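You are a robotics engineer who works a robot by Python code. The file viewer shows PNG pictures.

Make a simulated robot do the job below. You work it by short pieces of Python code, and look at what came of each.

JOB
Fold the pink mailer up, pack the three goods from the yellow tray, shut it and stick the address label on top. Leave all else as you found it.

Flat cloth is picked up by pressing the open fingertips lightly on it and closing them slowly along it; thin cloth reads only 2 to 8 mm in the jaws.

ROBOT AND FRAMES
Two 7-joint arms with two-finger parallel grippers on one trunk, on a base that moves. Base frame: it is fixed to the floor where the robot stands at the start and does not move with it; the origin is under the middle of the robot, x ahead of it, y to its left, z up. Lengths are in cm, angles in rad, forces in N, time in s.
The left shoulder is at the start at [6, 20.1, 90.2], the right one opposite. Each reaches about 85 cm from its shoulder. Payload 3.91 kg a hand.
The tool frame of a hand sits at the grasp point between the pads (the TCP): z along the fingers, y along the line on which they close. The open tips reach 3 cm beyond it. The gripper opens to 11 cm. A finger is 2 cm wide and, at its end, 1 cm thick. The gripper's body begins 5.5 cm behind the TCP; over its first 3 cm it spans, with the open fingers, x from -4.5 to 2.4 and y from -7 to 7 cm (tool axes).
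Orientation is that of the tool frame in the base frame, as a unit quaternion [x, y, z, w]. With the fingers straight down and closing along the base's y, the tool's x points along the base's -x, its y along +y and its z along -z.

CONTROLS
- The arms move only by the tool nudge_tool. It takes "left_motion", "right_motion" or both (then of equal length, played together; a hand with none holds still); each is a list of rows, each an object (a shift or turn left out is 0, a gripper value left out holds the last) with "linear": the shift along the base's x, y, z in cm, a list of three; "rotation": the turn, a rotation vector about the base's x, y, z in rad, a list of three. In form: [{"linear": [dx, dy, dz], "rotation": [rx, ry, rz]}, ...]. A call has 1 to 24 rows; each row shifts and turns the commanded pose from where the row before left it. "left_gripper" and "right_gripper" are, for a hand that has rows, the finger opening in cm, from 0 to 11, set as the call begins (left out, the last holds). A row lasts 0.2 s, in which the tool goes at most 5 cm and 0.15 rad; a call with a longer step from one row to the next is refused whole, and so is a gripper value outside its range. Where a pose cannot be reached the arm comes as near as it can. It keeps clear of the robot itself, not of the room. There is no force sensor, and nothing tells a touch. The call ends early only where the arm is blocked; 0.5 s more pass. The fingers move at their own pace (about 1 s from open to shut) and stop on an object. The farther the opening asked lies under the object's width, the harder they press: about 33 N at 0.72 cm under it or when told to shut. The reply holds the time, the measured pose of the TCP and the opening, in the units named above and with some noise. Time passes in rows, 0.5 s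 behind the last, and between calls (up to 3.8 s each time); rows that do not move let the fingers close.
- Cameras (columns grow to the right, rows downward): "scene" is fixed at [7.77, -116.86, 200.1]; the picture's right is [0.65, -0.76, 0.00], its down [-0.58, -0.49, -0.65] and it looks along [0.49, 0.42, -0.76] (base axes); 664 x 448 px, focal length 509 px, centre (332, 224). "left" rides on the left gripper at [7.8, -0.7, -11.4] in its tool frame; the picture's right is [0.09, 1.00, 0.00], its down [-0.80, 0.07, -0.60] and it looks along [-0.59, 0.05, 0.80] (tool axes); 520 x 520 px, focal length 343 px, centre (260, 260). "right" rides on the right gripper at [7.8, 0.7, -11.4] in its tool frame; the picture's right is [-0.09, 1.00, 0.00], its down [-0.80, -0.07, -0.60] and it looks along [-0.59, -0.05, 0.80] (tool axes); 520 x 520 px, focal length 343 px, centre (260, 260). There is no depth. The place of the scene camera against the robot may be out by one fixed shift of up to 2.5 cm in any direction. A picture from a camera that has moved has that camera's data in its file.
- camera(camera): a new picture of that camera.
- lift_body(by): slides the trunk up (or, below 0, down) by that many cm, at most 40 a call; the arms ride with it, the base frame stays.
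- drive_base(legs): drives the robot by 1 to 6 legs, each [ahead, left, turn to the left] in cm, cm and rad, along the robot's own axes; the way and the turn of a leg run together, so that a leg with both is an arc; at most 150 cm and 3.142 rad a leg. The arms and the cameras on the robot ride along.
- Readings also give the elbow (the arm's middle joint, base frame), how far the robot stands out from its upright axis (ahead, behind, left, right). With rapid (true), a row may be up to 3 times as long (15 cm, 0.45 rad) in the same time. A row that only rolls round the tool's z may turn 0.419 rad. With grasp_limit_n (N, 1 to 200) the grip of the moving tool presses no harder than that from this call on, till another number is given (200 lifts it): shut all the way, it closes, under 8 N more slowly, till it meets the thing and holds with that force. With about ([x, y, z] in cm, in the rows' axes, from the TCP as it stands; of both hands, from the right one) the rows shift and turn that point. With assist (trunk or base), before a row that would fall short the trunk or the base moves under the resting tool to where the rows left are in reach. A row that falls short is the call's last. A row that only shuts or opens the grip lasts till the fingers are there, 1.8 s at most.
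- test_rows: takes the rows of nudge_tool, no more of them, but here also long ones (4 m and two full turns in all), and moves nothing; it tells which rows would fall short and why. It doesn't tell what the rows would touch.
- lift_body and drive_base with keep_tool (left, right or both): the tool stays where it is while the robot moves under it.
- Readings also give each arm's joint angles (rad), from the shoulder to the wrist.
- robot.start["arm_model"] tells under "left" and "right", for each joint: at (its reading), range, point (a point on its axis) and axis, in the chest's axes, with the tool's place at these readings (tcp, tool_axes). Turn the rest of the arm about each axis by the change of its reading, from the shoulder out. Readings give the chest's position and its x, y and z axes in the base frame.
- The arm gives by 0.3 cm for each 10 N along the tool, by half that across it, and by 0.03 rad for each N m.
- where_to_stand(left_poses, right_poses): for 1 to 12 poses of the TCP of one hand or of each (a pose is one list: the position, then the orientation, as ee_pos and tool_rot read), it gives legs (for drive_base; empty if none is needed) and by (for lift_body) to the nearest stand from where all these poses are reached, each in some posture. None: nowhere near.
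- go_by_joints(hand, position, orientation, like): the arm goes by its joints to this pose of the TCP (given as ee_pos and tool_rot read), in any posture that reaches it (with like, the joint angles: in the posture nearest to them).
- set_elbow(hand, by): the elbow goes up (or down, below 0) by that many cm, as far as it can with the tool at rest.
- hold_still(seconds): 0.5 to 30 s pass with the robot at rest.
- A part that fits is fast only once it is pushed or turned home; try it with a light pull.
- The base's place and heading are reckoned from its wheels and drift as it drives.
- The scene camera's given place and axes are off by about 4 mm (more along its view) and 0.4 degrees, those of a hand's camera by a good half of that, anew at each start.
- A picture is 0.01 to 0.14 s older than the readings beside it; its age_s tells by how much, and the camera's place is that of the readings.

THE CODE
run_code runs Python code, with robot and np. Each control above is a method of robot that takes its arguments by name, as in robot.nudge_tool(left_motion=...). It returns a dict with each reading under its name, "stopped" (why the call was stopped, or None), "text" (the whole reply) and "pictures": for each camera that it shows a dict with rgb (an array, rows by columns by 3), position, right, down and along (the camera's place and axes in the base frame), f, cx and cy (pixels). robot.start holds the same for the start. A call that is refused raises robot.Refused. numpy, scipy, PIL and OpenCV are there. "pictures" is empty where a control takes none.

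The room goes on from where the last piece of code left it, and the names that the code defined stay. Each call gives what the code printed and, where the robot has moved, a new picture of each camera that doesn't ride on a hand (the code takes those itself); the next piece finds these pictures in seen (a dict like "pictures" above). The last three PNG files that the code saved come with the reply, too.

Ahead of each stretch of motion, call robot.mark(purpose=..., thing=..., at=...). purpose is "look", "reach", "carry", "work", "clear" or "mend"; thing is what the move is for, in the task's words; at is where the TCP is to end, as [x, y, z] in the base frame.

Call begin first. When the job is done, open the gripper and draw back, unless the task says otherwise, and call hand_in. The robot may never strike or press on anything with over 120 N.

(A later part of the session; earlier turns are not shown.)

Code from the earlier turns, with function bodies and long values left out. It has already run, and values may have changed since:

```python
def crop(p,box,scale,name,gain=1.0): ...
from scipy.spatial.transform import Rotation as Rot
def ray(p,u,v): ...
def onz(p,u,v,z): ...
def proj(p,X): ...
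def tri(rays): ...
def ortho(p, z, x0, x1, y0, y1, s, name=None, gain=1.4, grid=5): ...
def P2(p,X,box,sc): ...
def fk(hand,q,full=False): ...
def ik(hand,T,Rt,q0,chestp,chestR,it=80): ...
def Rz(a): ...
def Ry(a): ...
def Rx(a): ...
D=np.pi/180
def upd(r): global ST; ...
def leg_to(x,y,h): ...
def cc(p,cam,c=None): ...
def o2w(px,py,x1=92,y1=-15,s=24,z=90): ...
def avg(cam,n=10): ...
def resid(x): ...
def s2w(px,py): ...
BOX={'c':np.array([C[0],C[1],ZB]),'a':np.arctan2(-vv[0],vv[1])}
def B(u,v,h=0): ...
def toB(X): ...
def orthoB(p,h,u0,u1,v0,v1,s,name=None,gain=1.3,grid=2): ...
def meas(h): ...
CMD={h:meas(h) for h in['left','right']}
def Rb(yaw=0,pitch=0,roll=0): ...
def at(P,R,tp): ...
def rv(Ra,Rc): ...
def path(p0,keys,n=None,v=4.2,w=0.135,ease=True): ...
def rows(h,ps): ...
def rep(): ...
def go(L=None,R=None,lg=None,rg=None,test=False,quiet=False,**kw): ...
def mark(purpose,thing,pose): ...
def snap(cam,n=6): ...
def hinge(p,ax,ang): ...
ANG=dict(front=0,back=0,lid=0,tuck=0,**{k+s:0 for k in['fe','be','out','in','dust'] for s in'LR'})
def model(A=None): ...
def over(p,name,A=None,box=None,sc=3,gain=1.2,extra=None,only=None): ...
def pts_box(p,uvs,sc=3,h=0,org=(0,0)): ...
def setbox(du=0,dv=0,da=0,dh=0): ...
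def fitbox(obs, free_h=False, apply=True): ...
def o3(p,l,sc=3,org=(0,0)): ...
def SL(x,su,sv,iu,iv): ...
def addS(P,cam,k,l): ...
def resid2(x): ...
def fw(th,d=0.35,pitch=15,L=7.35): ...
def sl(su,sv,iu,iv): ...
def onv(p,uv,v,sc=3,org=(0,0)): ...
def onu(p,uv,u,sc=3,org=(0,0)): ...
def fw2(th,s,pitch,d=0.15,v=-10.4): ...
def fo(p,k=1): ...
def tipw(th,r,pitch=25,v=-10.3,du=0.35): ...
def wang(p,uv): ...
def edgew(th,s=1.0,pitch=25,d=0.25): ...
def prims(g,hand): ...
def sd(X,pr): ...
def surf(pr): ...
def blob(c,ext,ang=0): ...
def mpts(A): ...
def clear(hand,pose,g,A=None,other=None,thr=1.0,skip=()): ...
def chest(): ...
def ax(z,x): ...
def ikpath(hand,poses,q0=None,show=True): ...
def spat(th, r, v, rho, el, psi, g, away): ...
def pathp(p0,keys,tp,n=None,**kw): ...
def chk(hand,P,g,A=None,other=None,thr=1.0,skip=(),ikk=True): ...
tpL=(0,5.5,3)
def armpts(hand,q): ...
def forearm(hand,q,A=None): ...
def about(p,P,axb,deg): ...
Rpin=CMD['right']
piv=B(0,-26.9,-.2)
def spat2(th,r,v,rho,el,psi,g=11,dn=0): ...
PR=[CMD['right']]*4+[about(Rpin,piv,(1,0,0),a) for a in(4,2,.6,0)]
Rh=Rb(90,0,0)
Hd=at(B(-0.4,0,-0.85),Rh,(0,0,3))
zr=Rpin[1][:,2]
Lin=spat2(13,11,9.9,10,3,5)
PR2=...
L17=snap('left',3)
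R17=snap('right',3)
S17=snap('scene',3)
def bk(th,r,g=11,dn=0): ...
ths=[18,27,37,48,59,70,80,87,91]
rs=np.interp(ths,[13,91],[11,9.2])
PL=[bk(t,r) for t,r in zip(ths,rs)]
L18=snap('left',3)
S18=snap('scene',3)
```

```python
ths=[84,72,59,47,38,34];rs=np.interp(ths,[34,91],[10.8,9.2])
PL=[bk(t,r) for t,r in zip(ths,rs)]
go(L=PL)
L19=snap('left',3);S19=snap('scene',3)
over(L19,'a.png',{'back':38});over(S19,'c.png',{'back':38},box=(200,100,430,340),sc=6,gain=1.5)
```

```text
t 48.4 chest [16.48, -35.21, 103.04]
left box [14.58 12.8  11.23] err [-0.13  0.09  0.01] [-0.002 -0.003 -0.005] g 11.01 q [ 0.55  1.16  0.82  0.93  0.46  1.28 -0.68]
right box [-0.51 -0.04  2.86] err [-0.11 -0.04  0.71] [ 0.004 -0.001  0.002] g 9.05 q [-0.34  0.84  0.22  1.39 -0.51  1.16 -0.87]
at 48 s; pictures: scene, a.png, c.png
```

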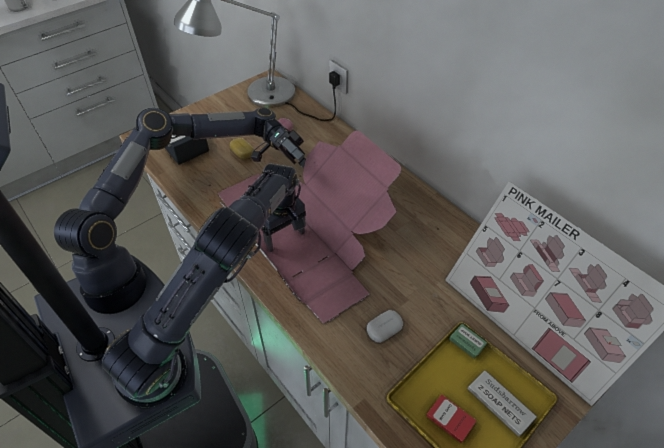

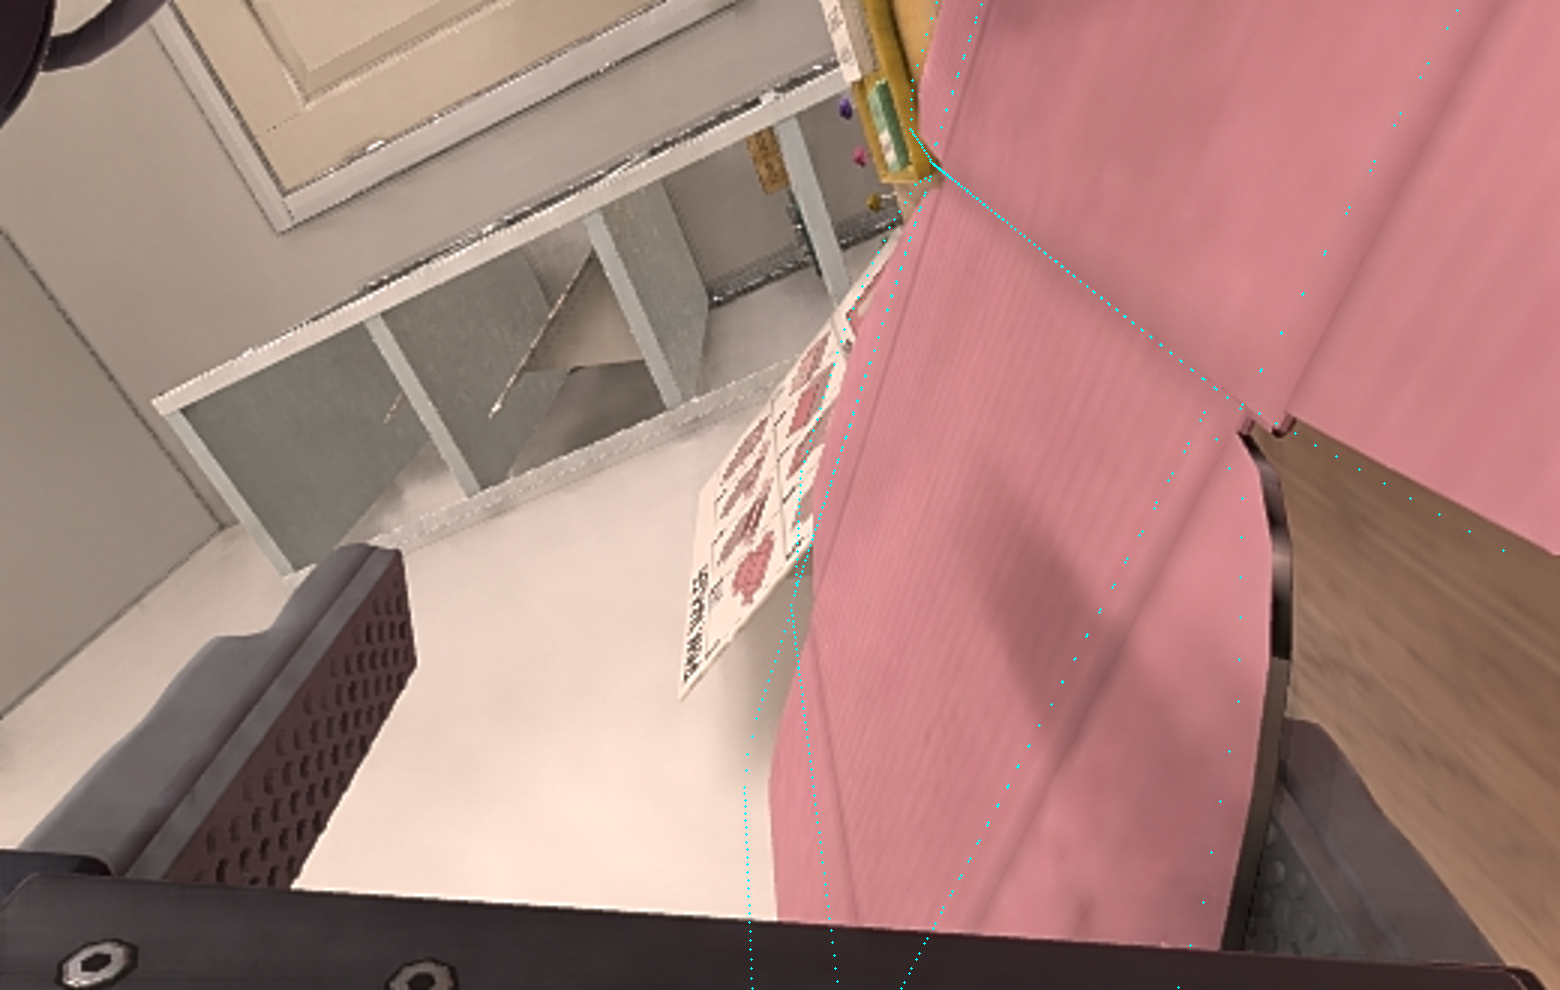

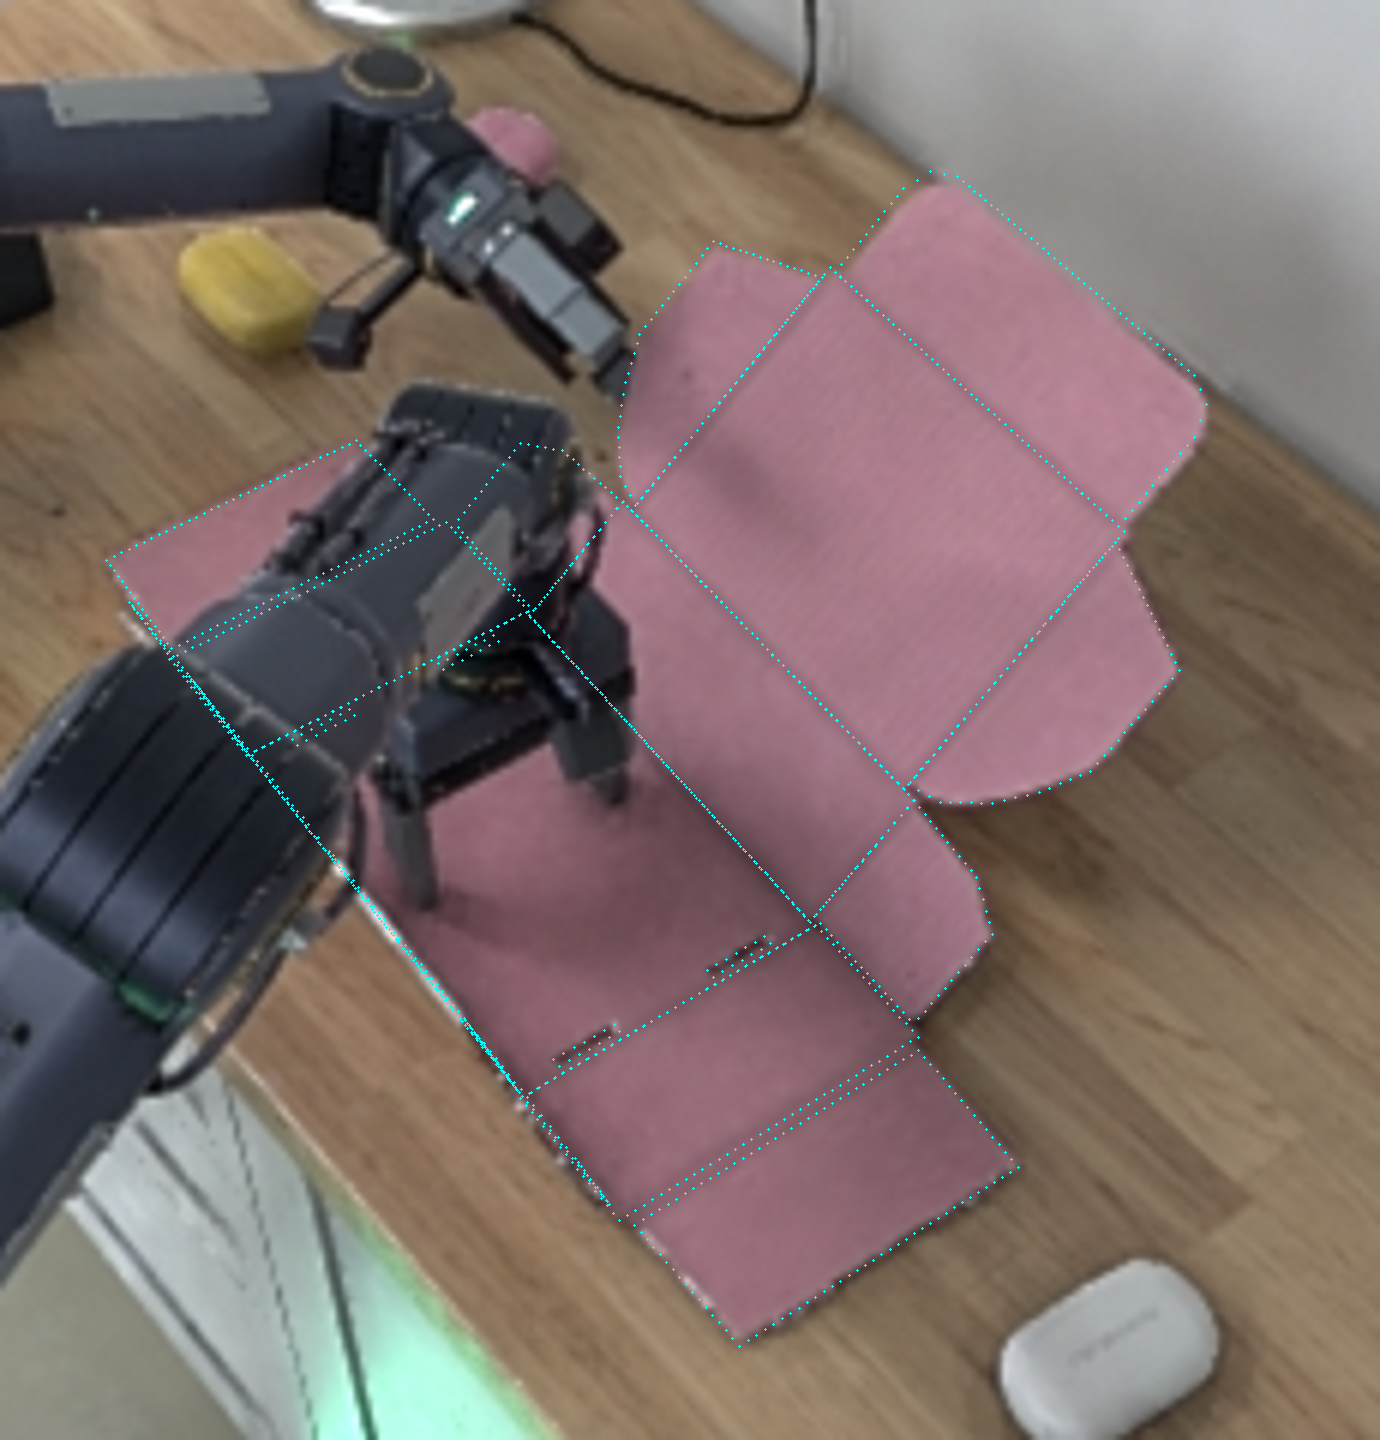

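```python
ANG['front']=72;ANG['back']=37
Rs=Rb(90,0,10);r0=CMD['right']
PR=[(r0[0]+[0,0,1.6],r0[1])]
PR+=pathp(PR[0],[at(B(-0.2,-8,2.0),Rb(90,0,4),(0,0,3)),at(B(0,-22.3,1.2),Rs,(0,0,3))],(0,0,3),n=7)+[at(B(0,-22.3,h),Rs,(0,0,3)) for h in(.2,-.55,-.95)]
PL=path(CMD['left'],[bk(33,10.8,5,dn=.3)],n=2)
chk('right',PR,10,other=(PL[-1],5));chk('left',PL,5)
ths=[40,50,61,73,85,97,108,119,129,138,143,146];rs=np.interp(ths,[40,80,146],[10.7,9.2,8.8])
PL2=[bk(t,r,5) for t,r in zip(ths,rs)]
AA=[{'back':min(t-2,143),'lid':np.interp(t,[40,140],[0,10])} for t in ths]
chk('left',PL2,5,AA,other=(PR[-1],10))
for a in AA[::2]: print(clear('right',PR[-1],10,a,thr=1.5,skip=('inR',)))
```

```text
0 0.0 [-0.34  0.83  0.23  1.38 -0.51  1.18 -0.87] {'f+:floor': 0.7, 'f-:floor': 0.7, 'f+:table': 1.0, 'f-:table': 1.0}
8 0.0 [ 0.22  0.61  0.26  1.47 -0.36  1.11 -1.46] {'f+:inR': 0.0, 'f-:inR': 0.0, 'f+:table': 0.2, 'f-:table': 0.2}
9 0.0 [ 0.22  0.62  0.26  1.48 -0.37  1.1  -1.46] {'f+:inR': -0.4, 'f-:inR': -0.5, 'f+:table': -0.5, 'f-:table': -0.5}
10 0.0 [ 0.22  0.63  0.26  1.48 -0.37  1.09 -1.46] {'f+:inR': -0.4, 'f-:inR': -0.5, 'f+:table': -0.9, 'f-:table': -0.9}
0 0.0 [ 0.53  1.21  0.81  0.87  0.45  1.3  -0.68] {'f+:lid': -0.5, 'f+:dustL': -0.7}
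1 0.0 [ 0.51  1.25  0.8   0.8   0.44  1.32 -0.68] {'f+:dustL': 0.9}
0 0.0 [ 0.53  1.22  0.82  0.86  0.43  1.32 -0.76] {'f+:lid': -0.2, 'f+:dustL': -0.4}
1 0.0 [ 0.57  1.18  0.86  0.94  0.42  1.3  -0.88] {'f+:lid': -0.1, 'f+:dustL': -0.2}
2 0.0 [ 0.64  1.14  0.9   1.08  0.42  1.24 -1.02] {'f+:lid': -0.1, 'f+:dustL': -0.1}
3 0.0 [ 0.7   1.09  0.94  1.21  0.41  1.19 -1.16] {'f+:lid': -0.0, 'f+:dustL': -0.1}
4 0.0 [ 0.77  1.06  0.98  1.32  0.39  1.13 -1.29] {'f+:lid': -0.0, 'f+:dustL': -0.0}
5 0.0 [ 0.83  1.04  1.02  1.42  0.37  1.08 -1.43] {'f+:lid': 0.0, 'f+:dustL': -0.0}
6 0.0 [ 0.87  1.01  1.04  1.51  0.33  1.04 -1.54] {'f+:lid': -0.0, 'f+:dustL': 0.0, 'motor:dustL': 0.9}
7 0.0 [ 0.91  0.97  1.06  1.59  0.27  0.99 -1.63] {'f+:lid': 0.0, 'f+:dustL': 0.1, 'body:dustL': 0.9, 'motor:dustL': 0.7}
8 0.0 [ 0.93  0.94  1.07  1.65  0.22  0.96 -1.71] {'f+:lid': 0.1, 'f+:dustL': 0.1, 'f-:dustL': 0.6, 'car:dustL': 0.6, 'body:dustL': 0.7, 'motor:dustL': 0.8}
9 0.0 [ 0.95  0.92  1.07  1.69  0.17  0.92 -1.78] {'f+:lid': 0.1, 'f+:dustL': 0.0, 'f-:dustL': -0.2, 'car:dustL': 0.5, 'body:dustL': 0.7}
10 0.0 [ 0.96  0.91  1.07  1.71  0.14  0.9  -1.82] {'f+:back': 0.9, 'f+:lid': 0.0, 'f+:dustL': 0.0, 'f-:dustL': -0.5, 'car:dustL': 0.7, 'body:dustL': 0.8}
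11 0.0 [ 0.96  0.91  1.07  1.73  0.12  0.9  -1.85] {'f+:back': 0.9, 'f+:lid': -0.0, 'f+:dustL': -0.1, 'f-:dustL': -0.5, 'car:dustL': 0.7, 'body:dustL': 0.9, 'cam:inL': 1.0}
{'f+:table': -0.9, 'f-:table': -0.9}
{'f+:table': -0.9, 'f-:table': -0.9}
{'f+:table': -0.9, 'f-:table': -0.9}
{'f+:table': -0.9, 'f-:table': -0.9}
{'f+:table': -0.9, 'f-:table': -0.9}
{'f+:table': -0.9, 'f-:table': -0.9}
at 48 s; pictures: none, as the robot has not moved
```

```python
def minc(c,ex=('f+:lid','f+:dustL','f+:back')): 
    v=[(d,k) for k,d in c.items() if k not in ex];return min(v) if v else (9,'')
for th,a in[(108,{'back':106,'lid':7}),(129,{'back':127,'lid':9}),(146,{'back':143,'lid':10})]:
  for g in(5,6.5):
    res=[]
    for rho in range(int(th-50),int(th-5),10):
        for el in(5,10,15,20,25,30):
            for psi in(0,-8):
                p=spat2(th,8.8,10.7,rho,el,psi,g);res.append((minc(clear('left',p,g,a,thr=2.0)),rho,el,psi))
    print(th,g,sorted(res,reverse=True)[:4])
```

```text
108 5 [((1.4, 'motor:dustL'), 88, 10, -8), ((1.3, 'motor:dustL'), 78, 10, -8), ((1.2, 'f+:beL'), 68, 5, -8), ((1.1, 'f+:beL'), 68, 5, 0)]
108 6.5 [((1.4, 'motor:dustL'), 88, 10, -8), ((1.3, 'motor:dustL'), 78, 10, -8), ((1.2, 'f+:beL'), 68, 10, -8), ((1.2, 'f+:beL'), 68, 5, -8)]
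129 5 [((1.4, 'motor:dustL'), 119, 20, -8), ((1.3, 'motor:dustL'), 109, 20, -8), ((1.1, 'motor:dustL'), 119, 25, -8), ((1.1, 'cam:inL'), 99, 15, -8)]
129 6.5 [((1.4, 'motor:dustL'), 119, 20, -8), ((1.3, 'motor:dustL'), 109, 20, -8), ((1.2, 'motor:dustL'), 99, 20, -8), ((1.2, 'f-:dustL'), 89, 15, -8)]
146 5 [((1.1, 'f-:outL'), 136, 30, -8), ((1.1, 'f-:dustL'), 126, 25, -8), ((1.0, 'f-:outL'), 136, 25, -8), ((0.9, 'motor:dustL'), 126, 25, 0)]
146 6.5 [((1.5, 'f+:beL'), 116, 25, -8), ((1.1, 'f-:dustL'), 116, 30, -8), ((0.9, 'motor:dustL'), 116, 30, 0), ((0.9, 'motor:dustL'), 116, 25, 0)]
at 48 s; pictures: none, as the robot has not moved
```

```python
def bk(th,r,g=6.5,dn=0):
    rho=np.interp(th,[13,30,60,90,108,129,146],[10,24,46,70,85,104,118]);el=np.interp(th,[13,60,90,108,129,146],[3,3,6,10,19,25]);psi=np.interp(th,[13,50,110],[5,0,-6]);v=np.interp(th,[13,50,100,146],[9.9,10.1,10.3,10.6])
    return spat2(th,r,v,rho,el,psi,g,dn)
PL=[bk(33,10.8,7.5,dn=.3),bk(33,10.8,6.5,dn=.3)]
ths=[38,46,55,64,73,82,91,100,108,116,124,131,138,143,146];rs=np.interp(ths,[38,80,146],[10.7,9.2,8.8])
PL2=[bk(t,r) for t,r in zip(ths,rs)]
q=[PL[-1]]+PL2;print(max(np.linalg.norm(rv(a[1],b[1])) for a,b in zip(q,q[1:])))
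AA=[{'back':min(t-2,143),'lid':np.interp(t,[40,140],[0,10])} for t in ths]
print([minc(clear('left',p,6.5,a,thr=2)) for p,a in zip(PL2,AA)])
mark('reach','right side panel of the mailer',PR[-1])
go(PL,PR,lg=6.5,rg=10)
R20=snap('right',3);S20=snap('scene',3)
over(R20,'b.png');over(S20,'c.png',box=(200,100,430,340),sc=6,gain=1.5)
```

```text
0.1439655541241994
[(1.2, 'car:dustL'), (1.2, 'car:dustL'), (1.2, 'car:dustL'), (1.2, 'motor:dustL'), (1.1, 'motor:dustL'), (1.0, 'motor:dustL'), (1.0, 'motor:dustL'), (0.9, 'motor:dustL'), (0.9, 'motor:dustL'), (0.8, 'motor:dustL'), (0.8, 'motor:dustL'), (0.9, 'motor:dustL'), (1.3, 'motor:dustL'), (1.6, 'f+:beL'), (1.6, 'cam:inL')]
t 51.0 chest [16.42, -35.2, 103.07]
left box [15.83 12.94  8.96] err [-0.15  0.14  0.15] [-0.003 -0.001  0.003] g 6.54 q [ 0.52  1.23  0.8   0.84  0.45  1.3  -0.68]
right box [-2.000e-02 -2.295e+01  3.040e+00] err [-0.02 -0.13  1.04] [-0.001 -0.    -0.   ] g 9.94 q [ 0.22  0.61  0.26  1.47 -0.36  1.11 -1.46]
at 51 s; pictures: scene, b.png, c.png
```

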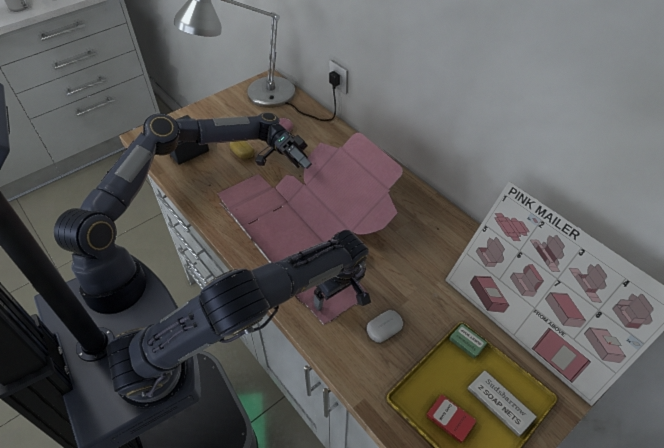

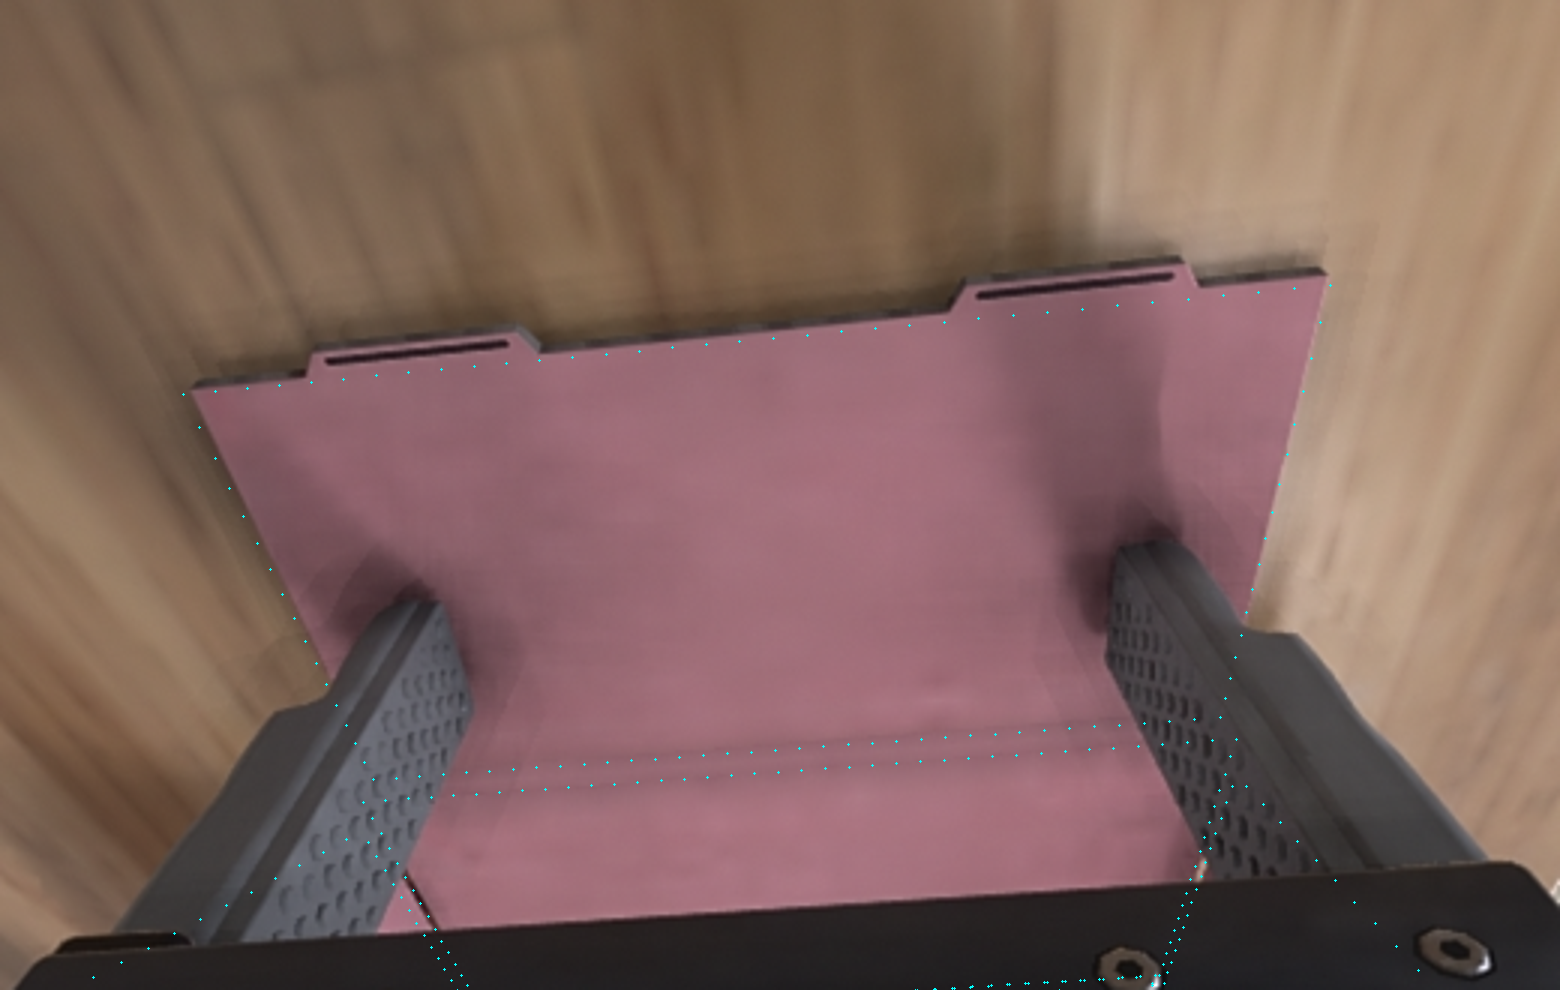

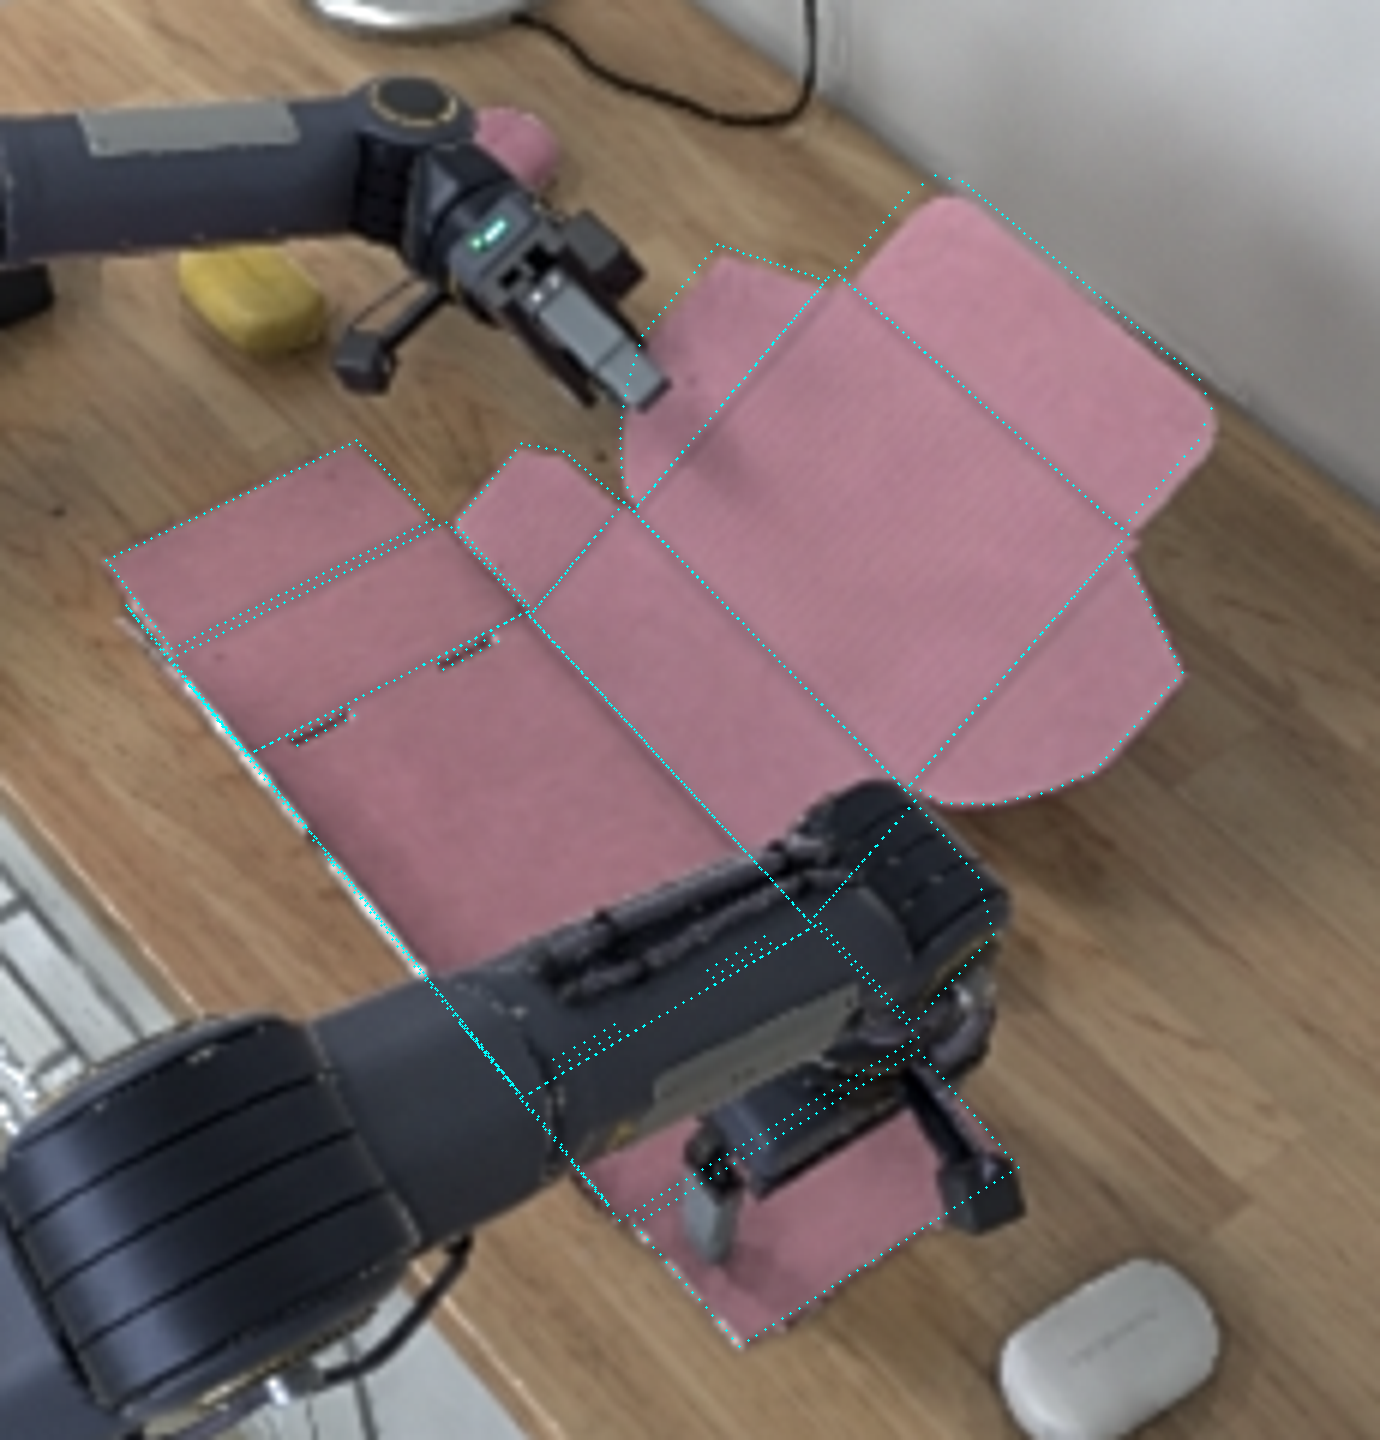

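```python
mark('work','back wall of the mailer',PL2[-1])
go(L=PL2[:10])
S21=snap('scene',3);L21=snap('left',3)
over(S21,'c.png',{'back':115,'lid':8},box=(200,100,430,340),sc=6,gain=1.5);over(L21,'a.png',{'back':115,'lid':8})
```

```text
t 53.3 chest [16.27, -35.11, 103.12]
left box [ 0.6  13.3   9.65] err [-0.22 -0.15  0.09] [-0.004 -0.006 -0.002] g 6.57 q [ 0.87  1.    1.07  1.51  0.18  1.12 -1.77]
right box [-2.000e-02 -2.293e+01  3.040e+00] err [-0.02 -0.11  1.04] [-0.001 -0.     0.002] g 9.94 q [ 0.21  0.61  0.26  1.47 -0.36  1.11 -1.47]
at 53 s; pictures: scene, c.png, a.png
```

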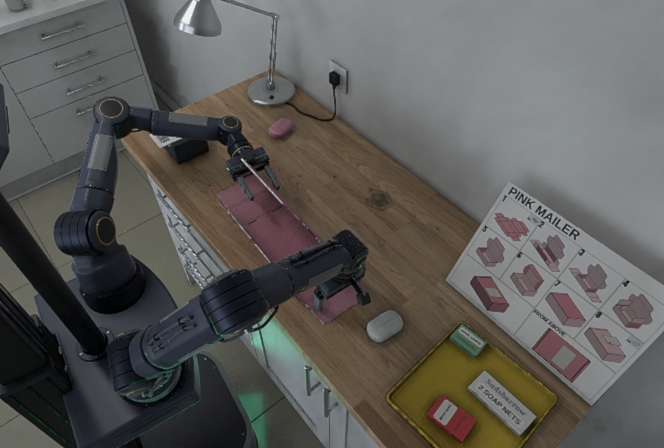

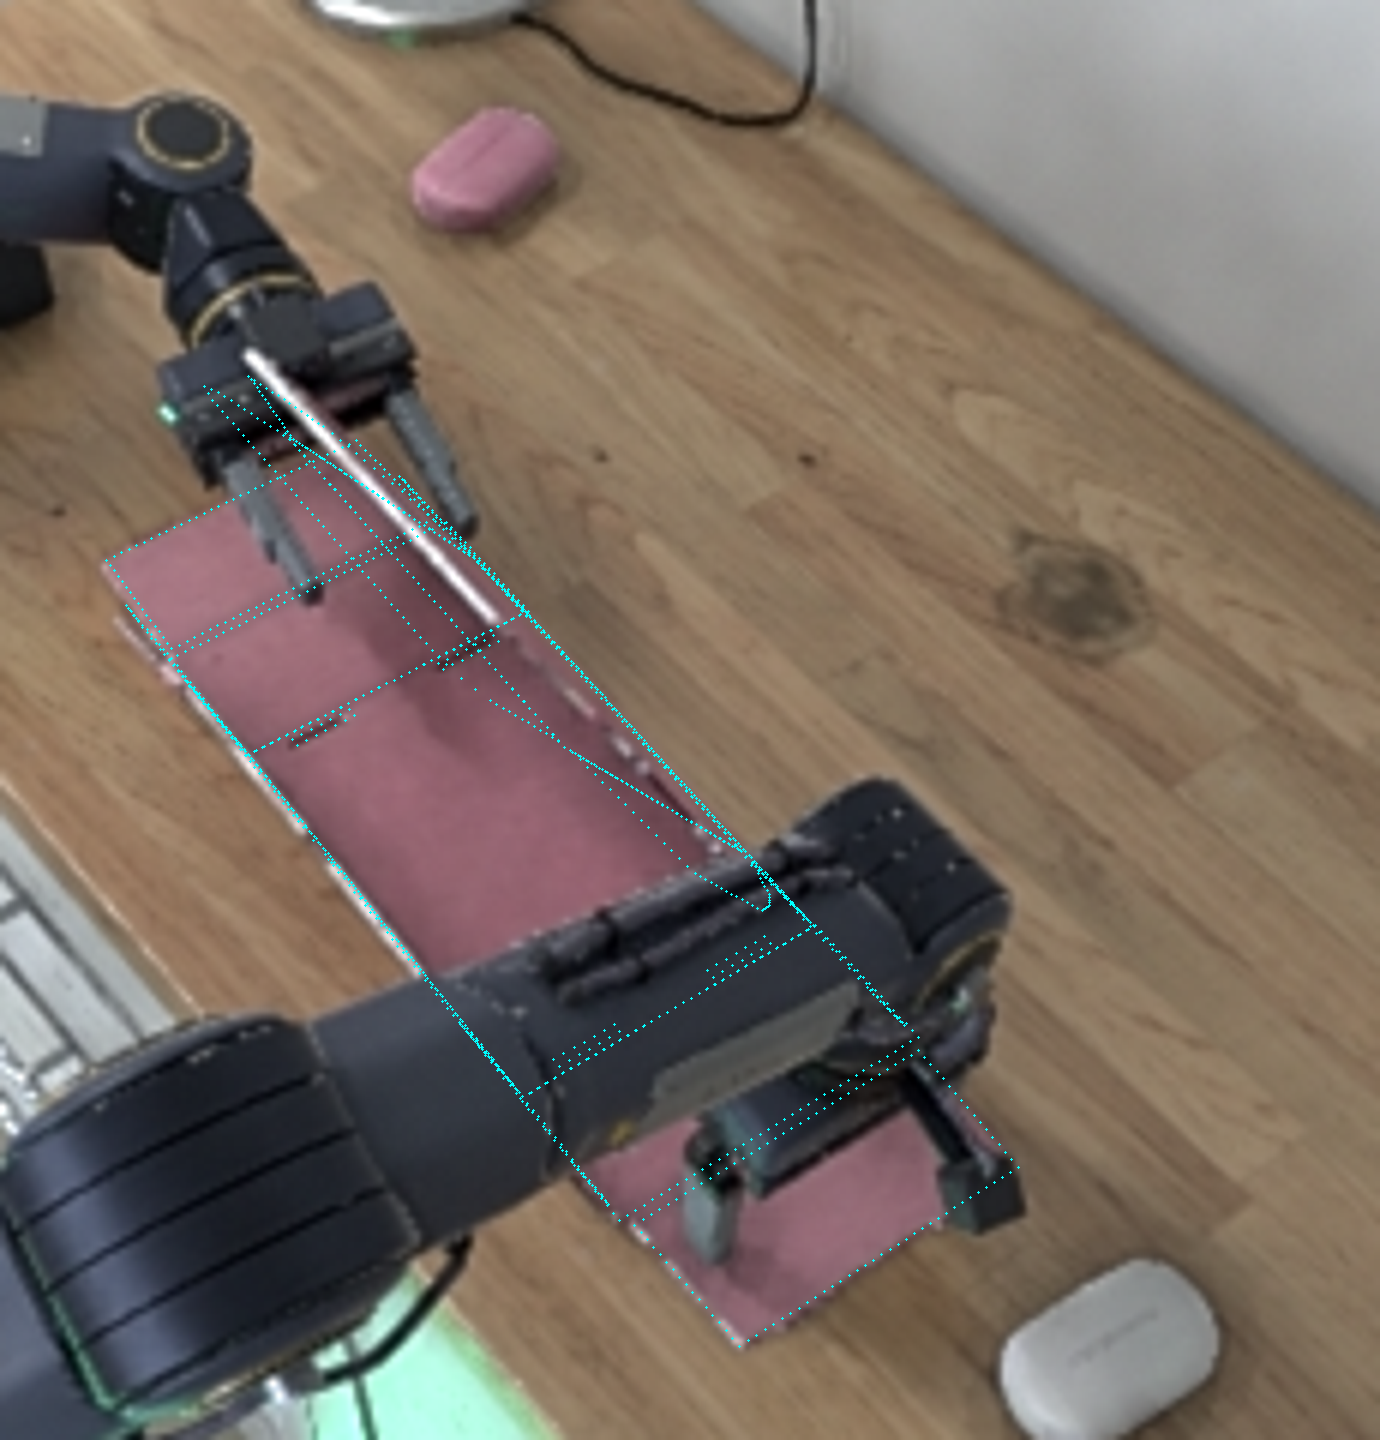

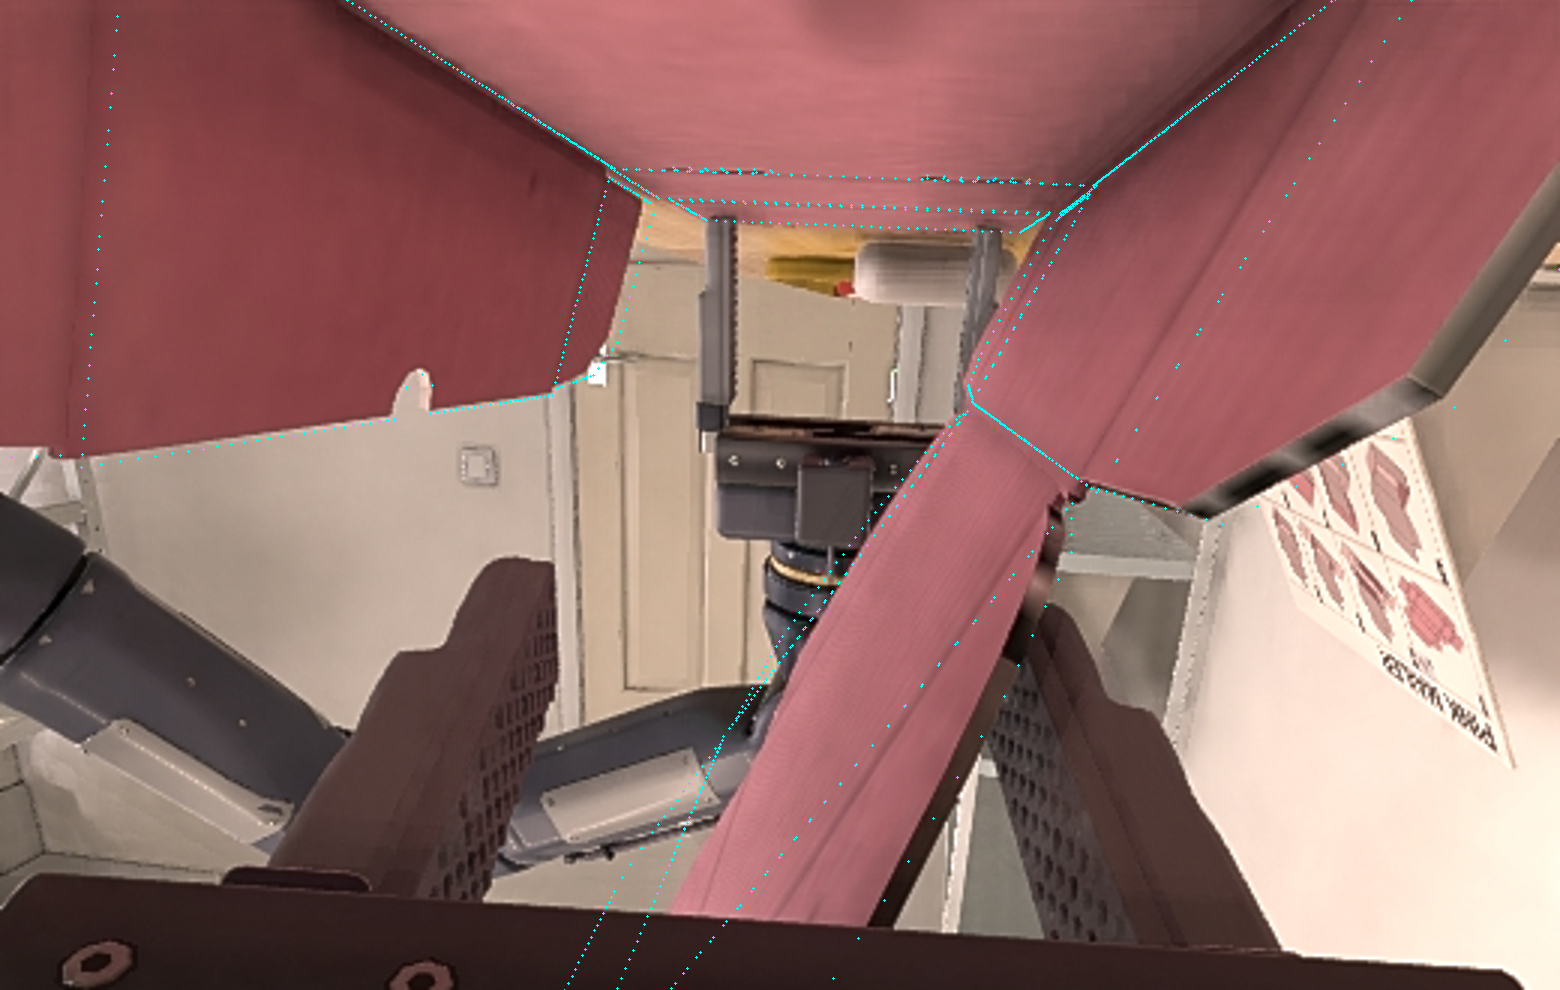

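```python
go(L=PL2[10:]+[PL2[-1]]*8)
S22=snap('scene',3);L22=snap('left',3)
over(S22,'c.png',{'back':143,'lid':8},box=(200,100,430,340),sc=6,gain=1.5);over(L22,'a.png',{'back':143,'lid':8})
```

```text
t 56.0 chest [16.25, -35.11, 103.12]
left box [-2.63 14.    5.8 ] err [-0.06  0.03  0.3 ] [-0.004 -0.01   0.003] g 6.63 q [ 0.96  0.96  1.13  1.67 -0.06  1.   -2.13]
right box [-2.000e-02 -2.293e+01  3.040e+00] err [-0.02 -0.11  1.04] [-0.002  0.001  0.005] g 9.94 q [ 0.21  0.61  0.26  1.47 -0.36  1.11 -1.47]
at 56 s; pictures: scene, c.png, a.png
```

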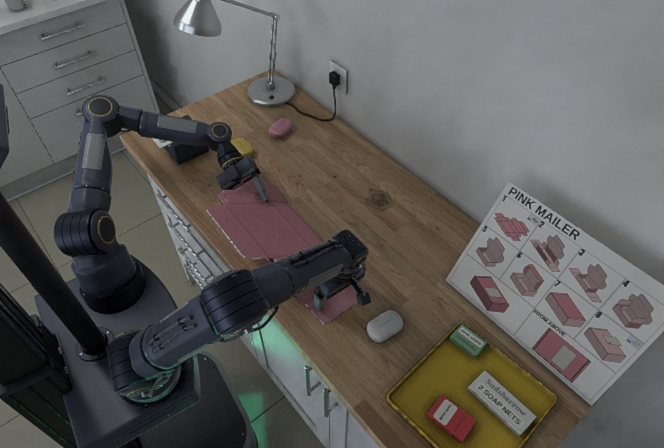

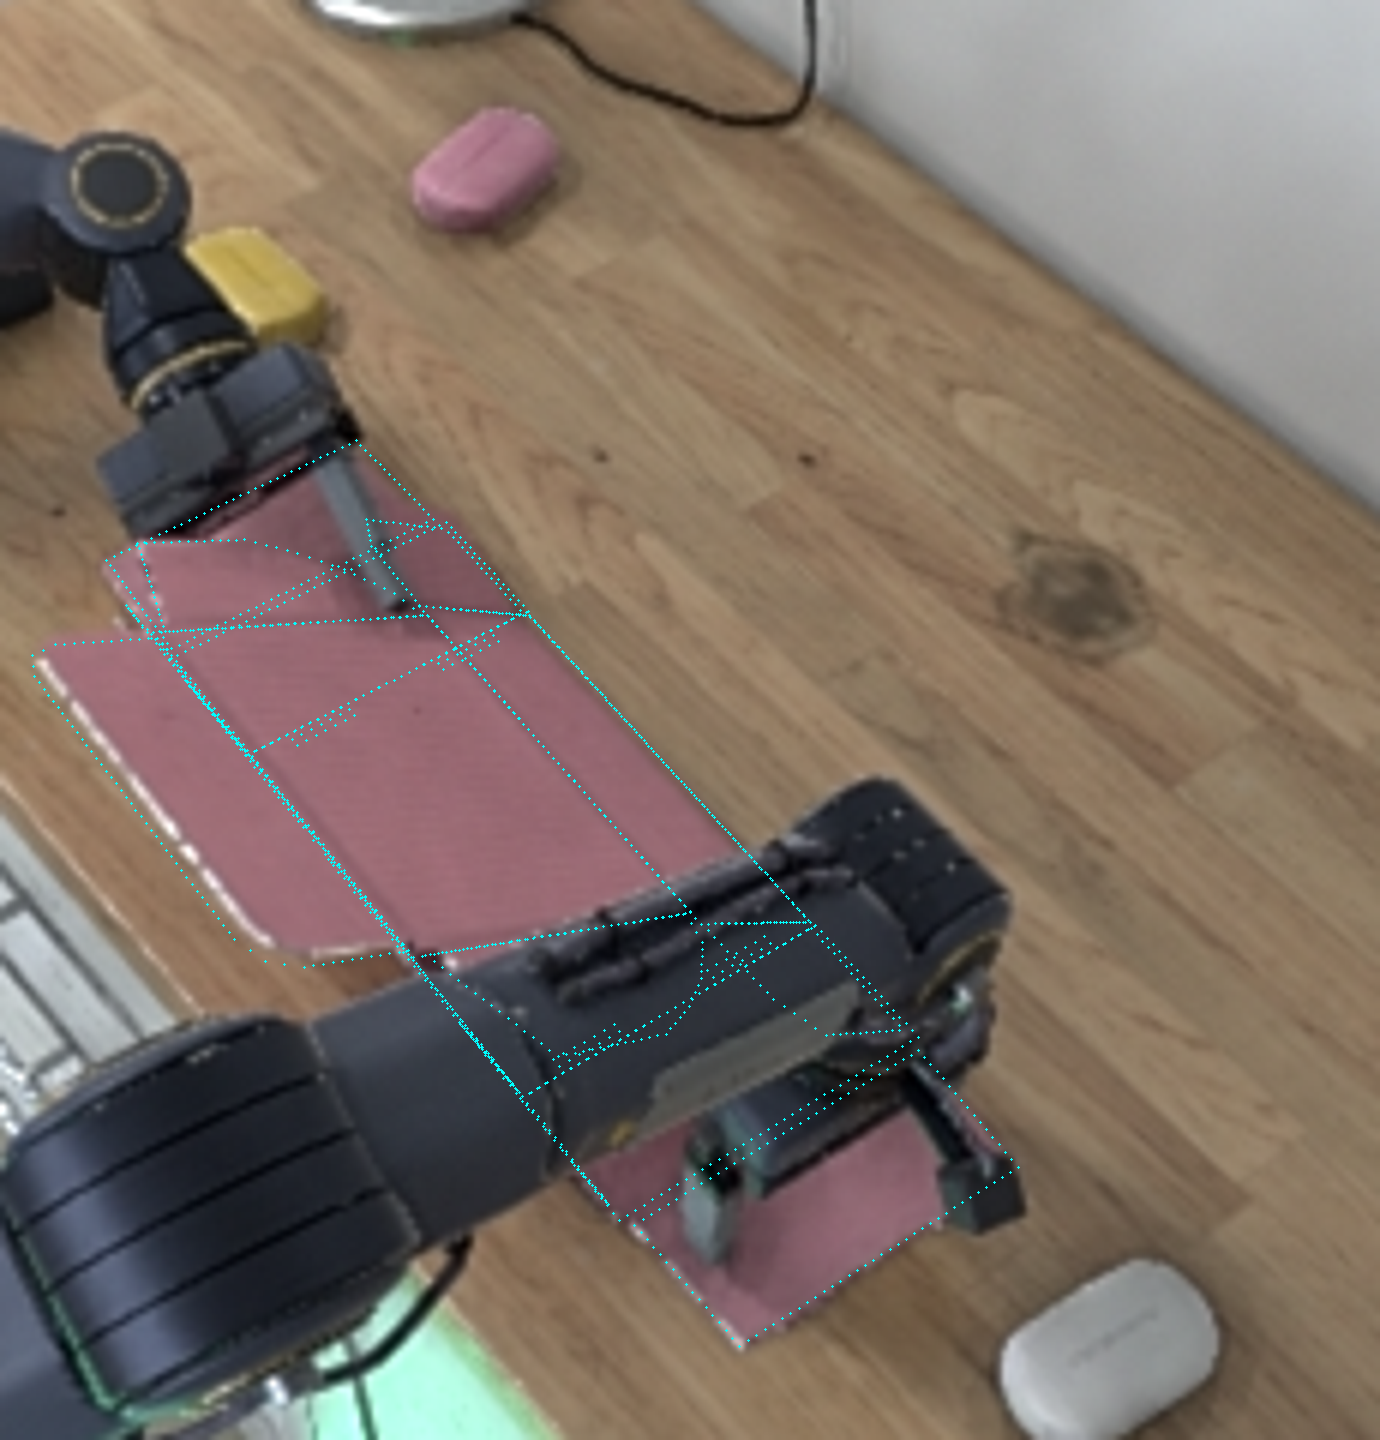

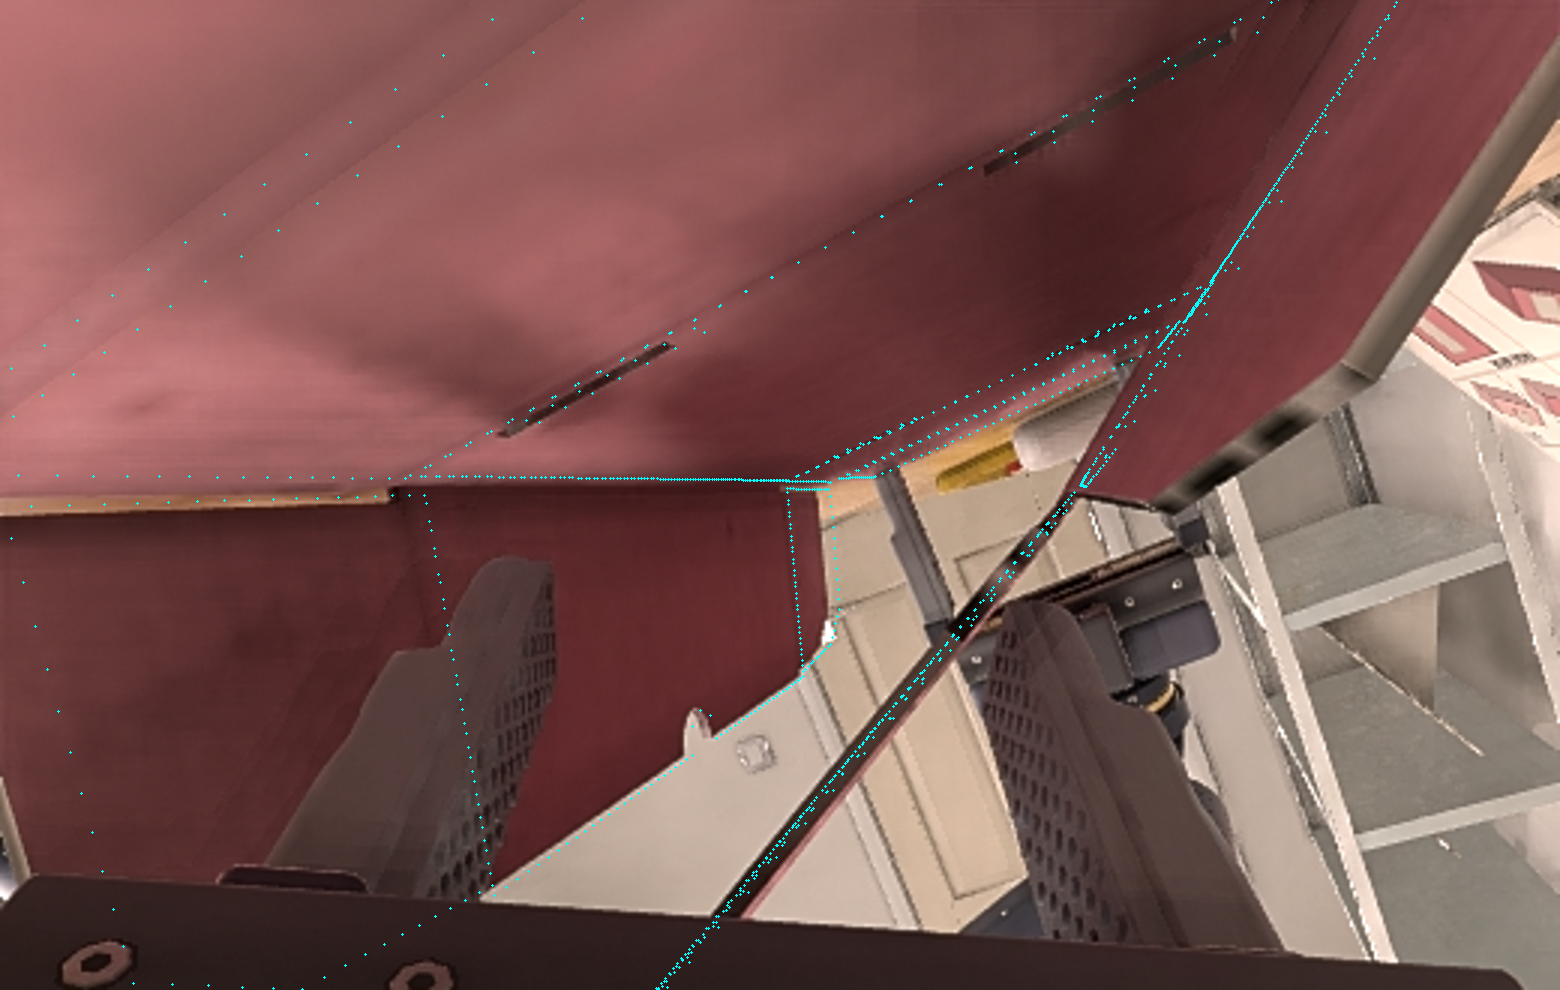

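```python
ths=[140,132,124,115,106,97,88,79,70,62];rs=np.interp(ths,[38,80,146],[10.7,9.2,8.8])
PL=[bk(t,r) for t,r in zip(ths,rs)]
e=PL[-1]
PL+=[(e[0]+Rz(BOX['a'])@np.array([du,dv,dh]),e[1]) for du,dv,dh in[(.3,2.5,-.2),(.5,6,0),(.5,8.3,.2)]]
q=[CMD['left']]+PL;print(max(np.linalg.norm(rv(a[1],b[1])) for a,b in zip(q,q[1:])))
chk('left',PL[-3:],6.5,{'back':66})
mark('clear','back wall of the mailer',PL[-1])
go(L=PL)
S23=snap('scene',3);L23=snap('left',3)
over(S23,'c.png',{'back':68},box=(200,100,430,340),sc=6,gain=1.5);over(L23,'a.png',{'back':68})
```

```text
0.16176637840398425
2 0.0 [ 0.69  1.12  0.86  0.91  0.4   1.48 -1.02] {}
Traceback (most recent call last):
  File "code53", line 9, in <module>
    go(L=PL)
    ~~^^^^^^
  File "code13", line 47, in go
    r=upd(robot.nudge_tool(**a))
          ~~~~~~~~~~~~~~~~^^^^^
Refused: row 4 steps farther than a row can; nothing moved
at 56 s; pictures: scene
```

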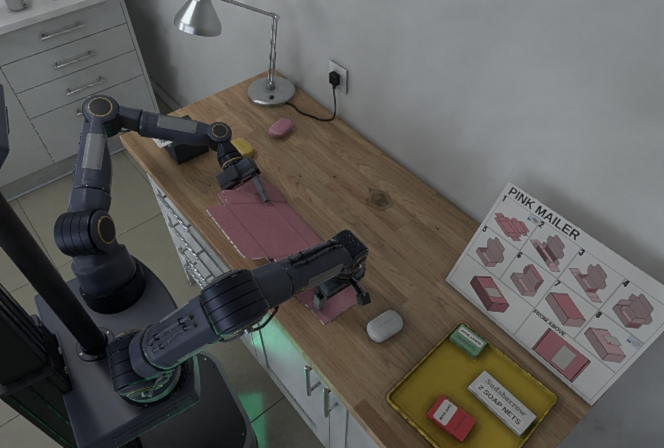

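```python
def dens(p0,P):
    out=[];a=p0
    for b in P:
        n=int(np.ceil(max(np.linalg.norm(b[0]-a[0])/4.95,np.linalg.norm(rv(a[1],b[1]))/.149,1e-6)))
        r=rv(a[1],b[1])
        out+=[(a[0]+(b[0]-a[0])*k/n,Rot.from_rotvec(r*k/n).as_matrix()@a[1]) for k in range(1,n+1)];a=b
    return out
ths=np.linspace(146,62,12)[1:];rs=np.interp(ths,[38,80,146],[10.7,9.2,8.8])
PL=dens(CMD['left'],[bk(t,r) for t,r in zip(ths,rs)]+PL[-3:]);print(len(PL))
go(L=PL)
S23=snap('scene',3);L23=snap('left',3)
over(S23,'c.png',{'back':68},box=(200,100,430,340),sc=6,gain=1.5);over(L23,'a.png',{'back':68})
```

```text
14
t 59.9 chest [16.29, -35.11, 103.12]
left box [11.22 21.35 11.67] err [ 0.02  0.04 -0.17] [-0.002  0.     0.002] g 6.53 q [ 0.71  1.12  0.88  0.93  0.4   1.48 -1.02]
right box [-2.000e-02 -2.293e+01  3.040e+00] err [-0.02 -0.11  1.04] [-0.003 -0.001  0.002] g 9.94 q [ 0.21  0.61  0.26  1.47 -0.36  1.11 -1.47]
at 60 s; pictures: scene, c.png, a.png
```

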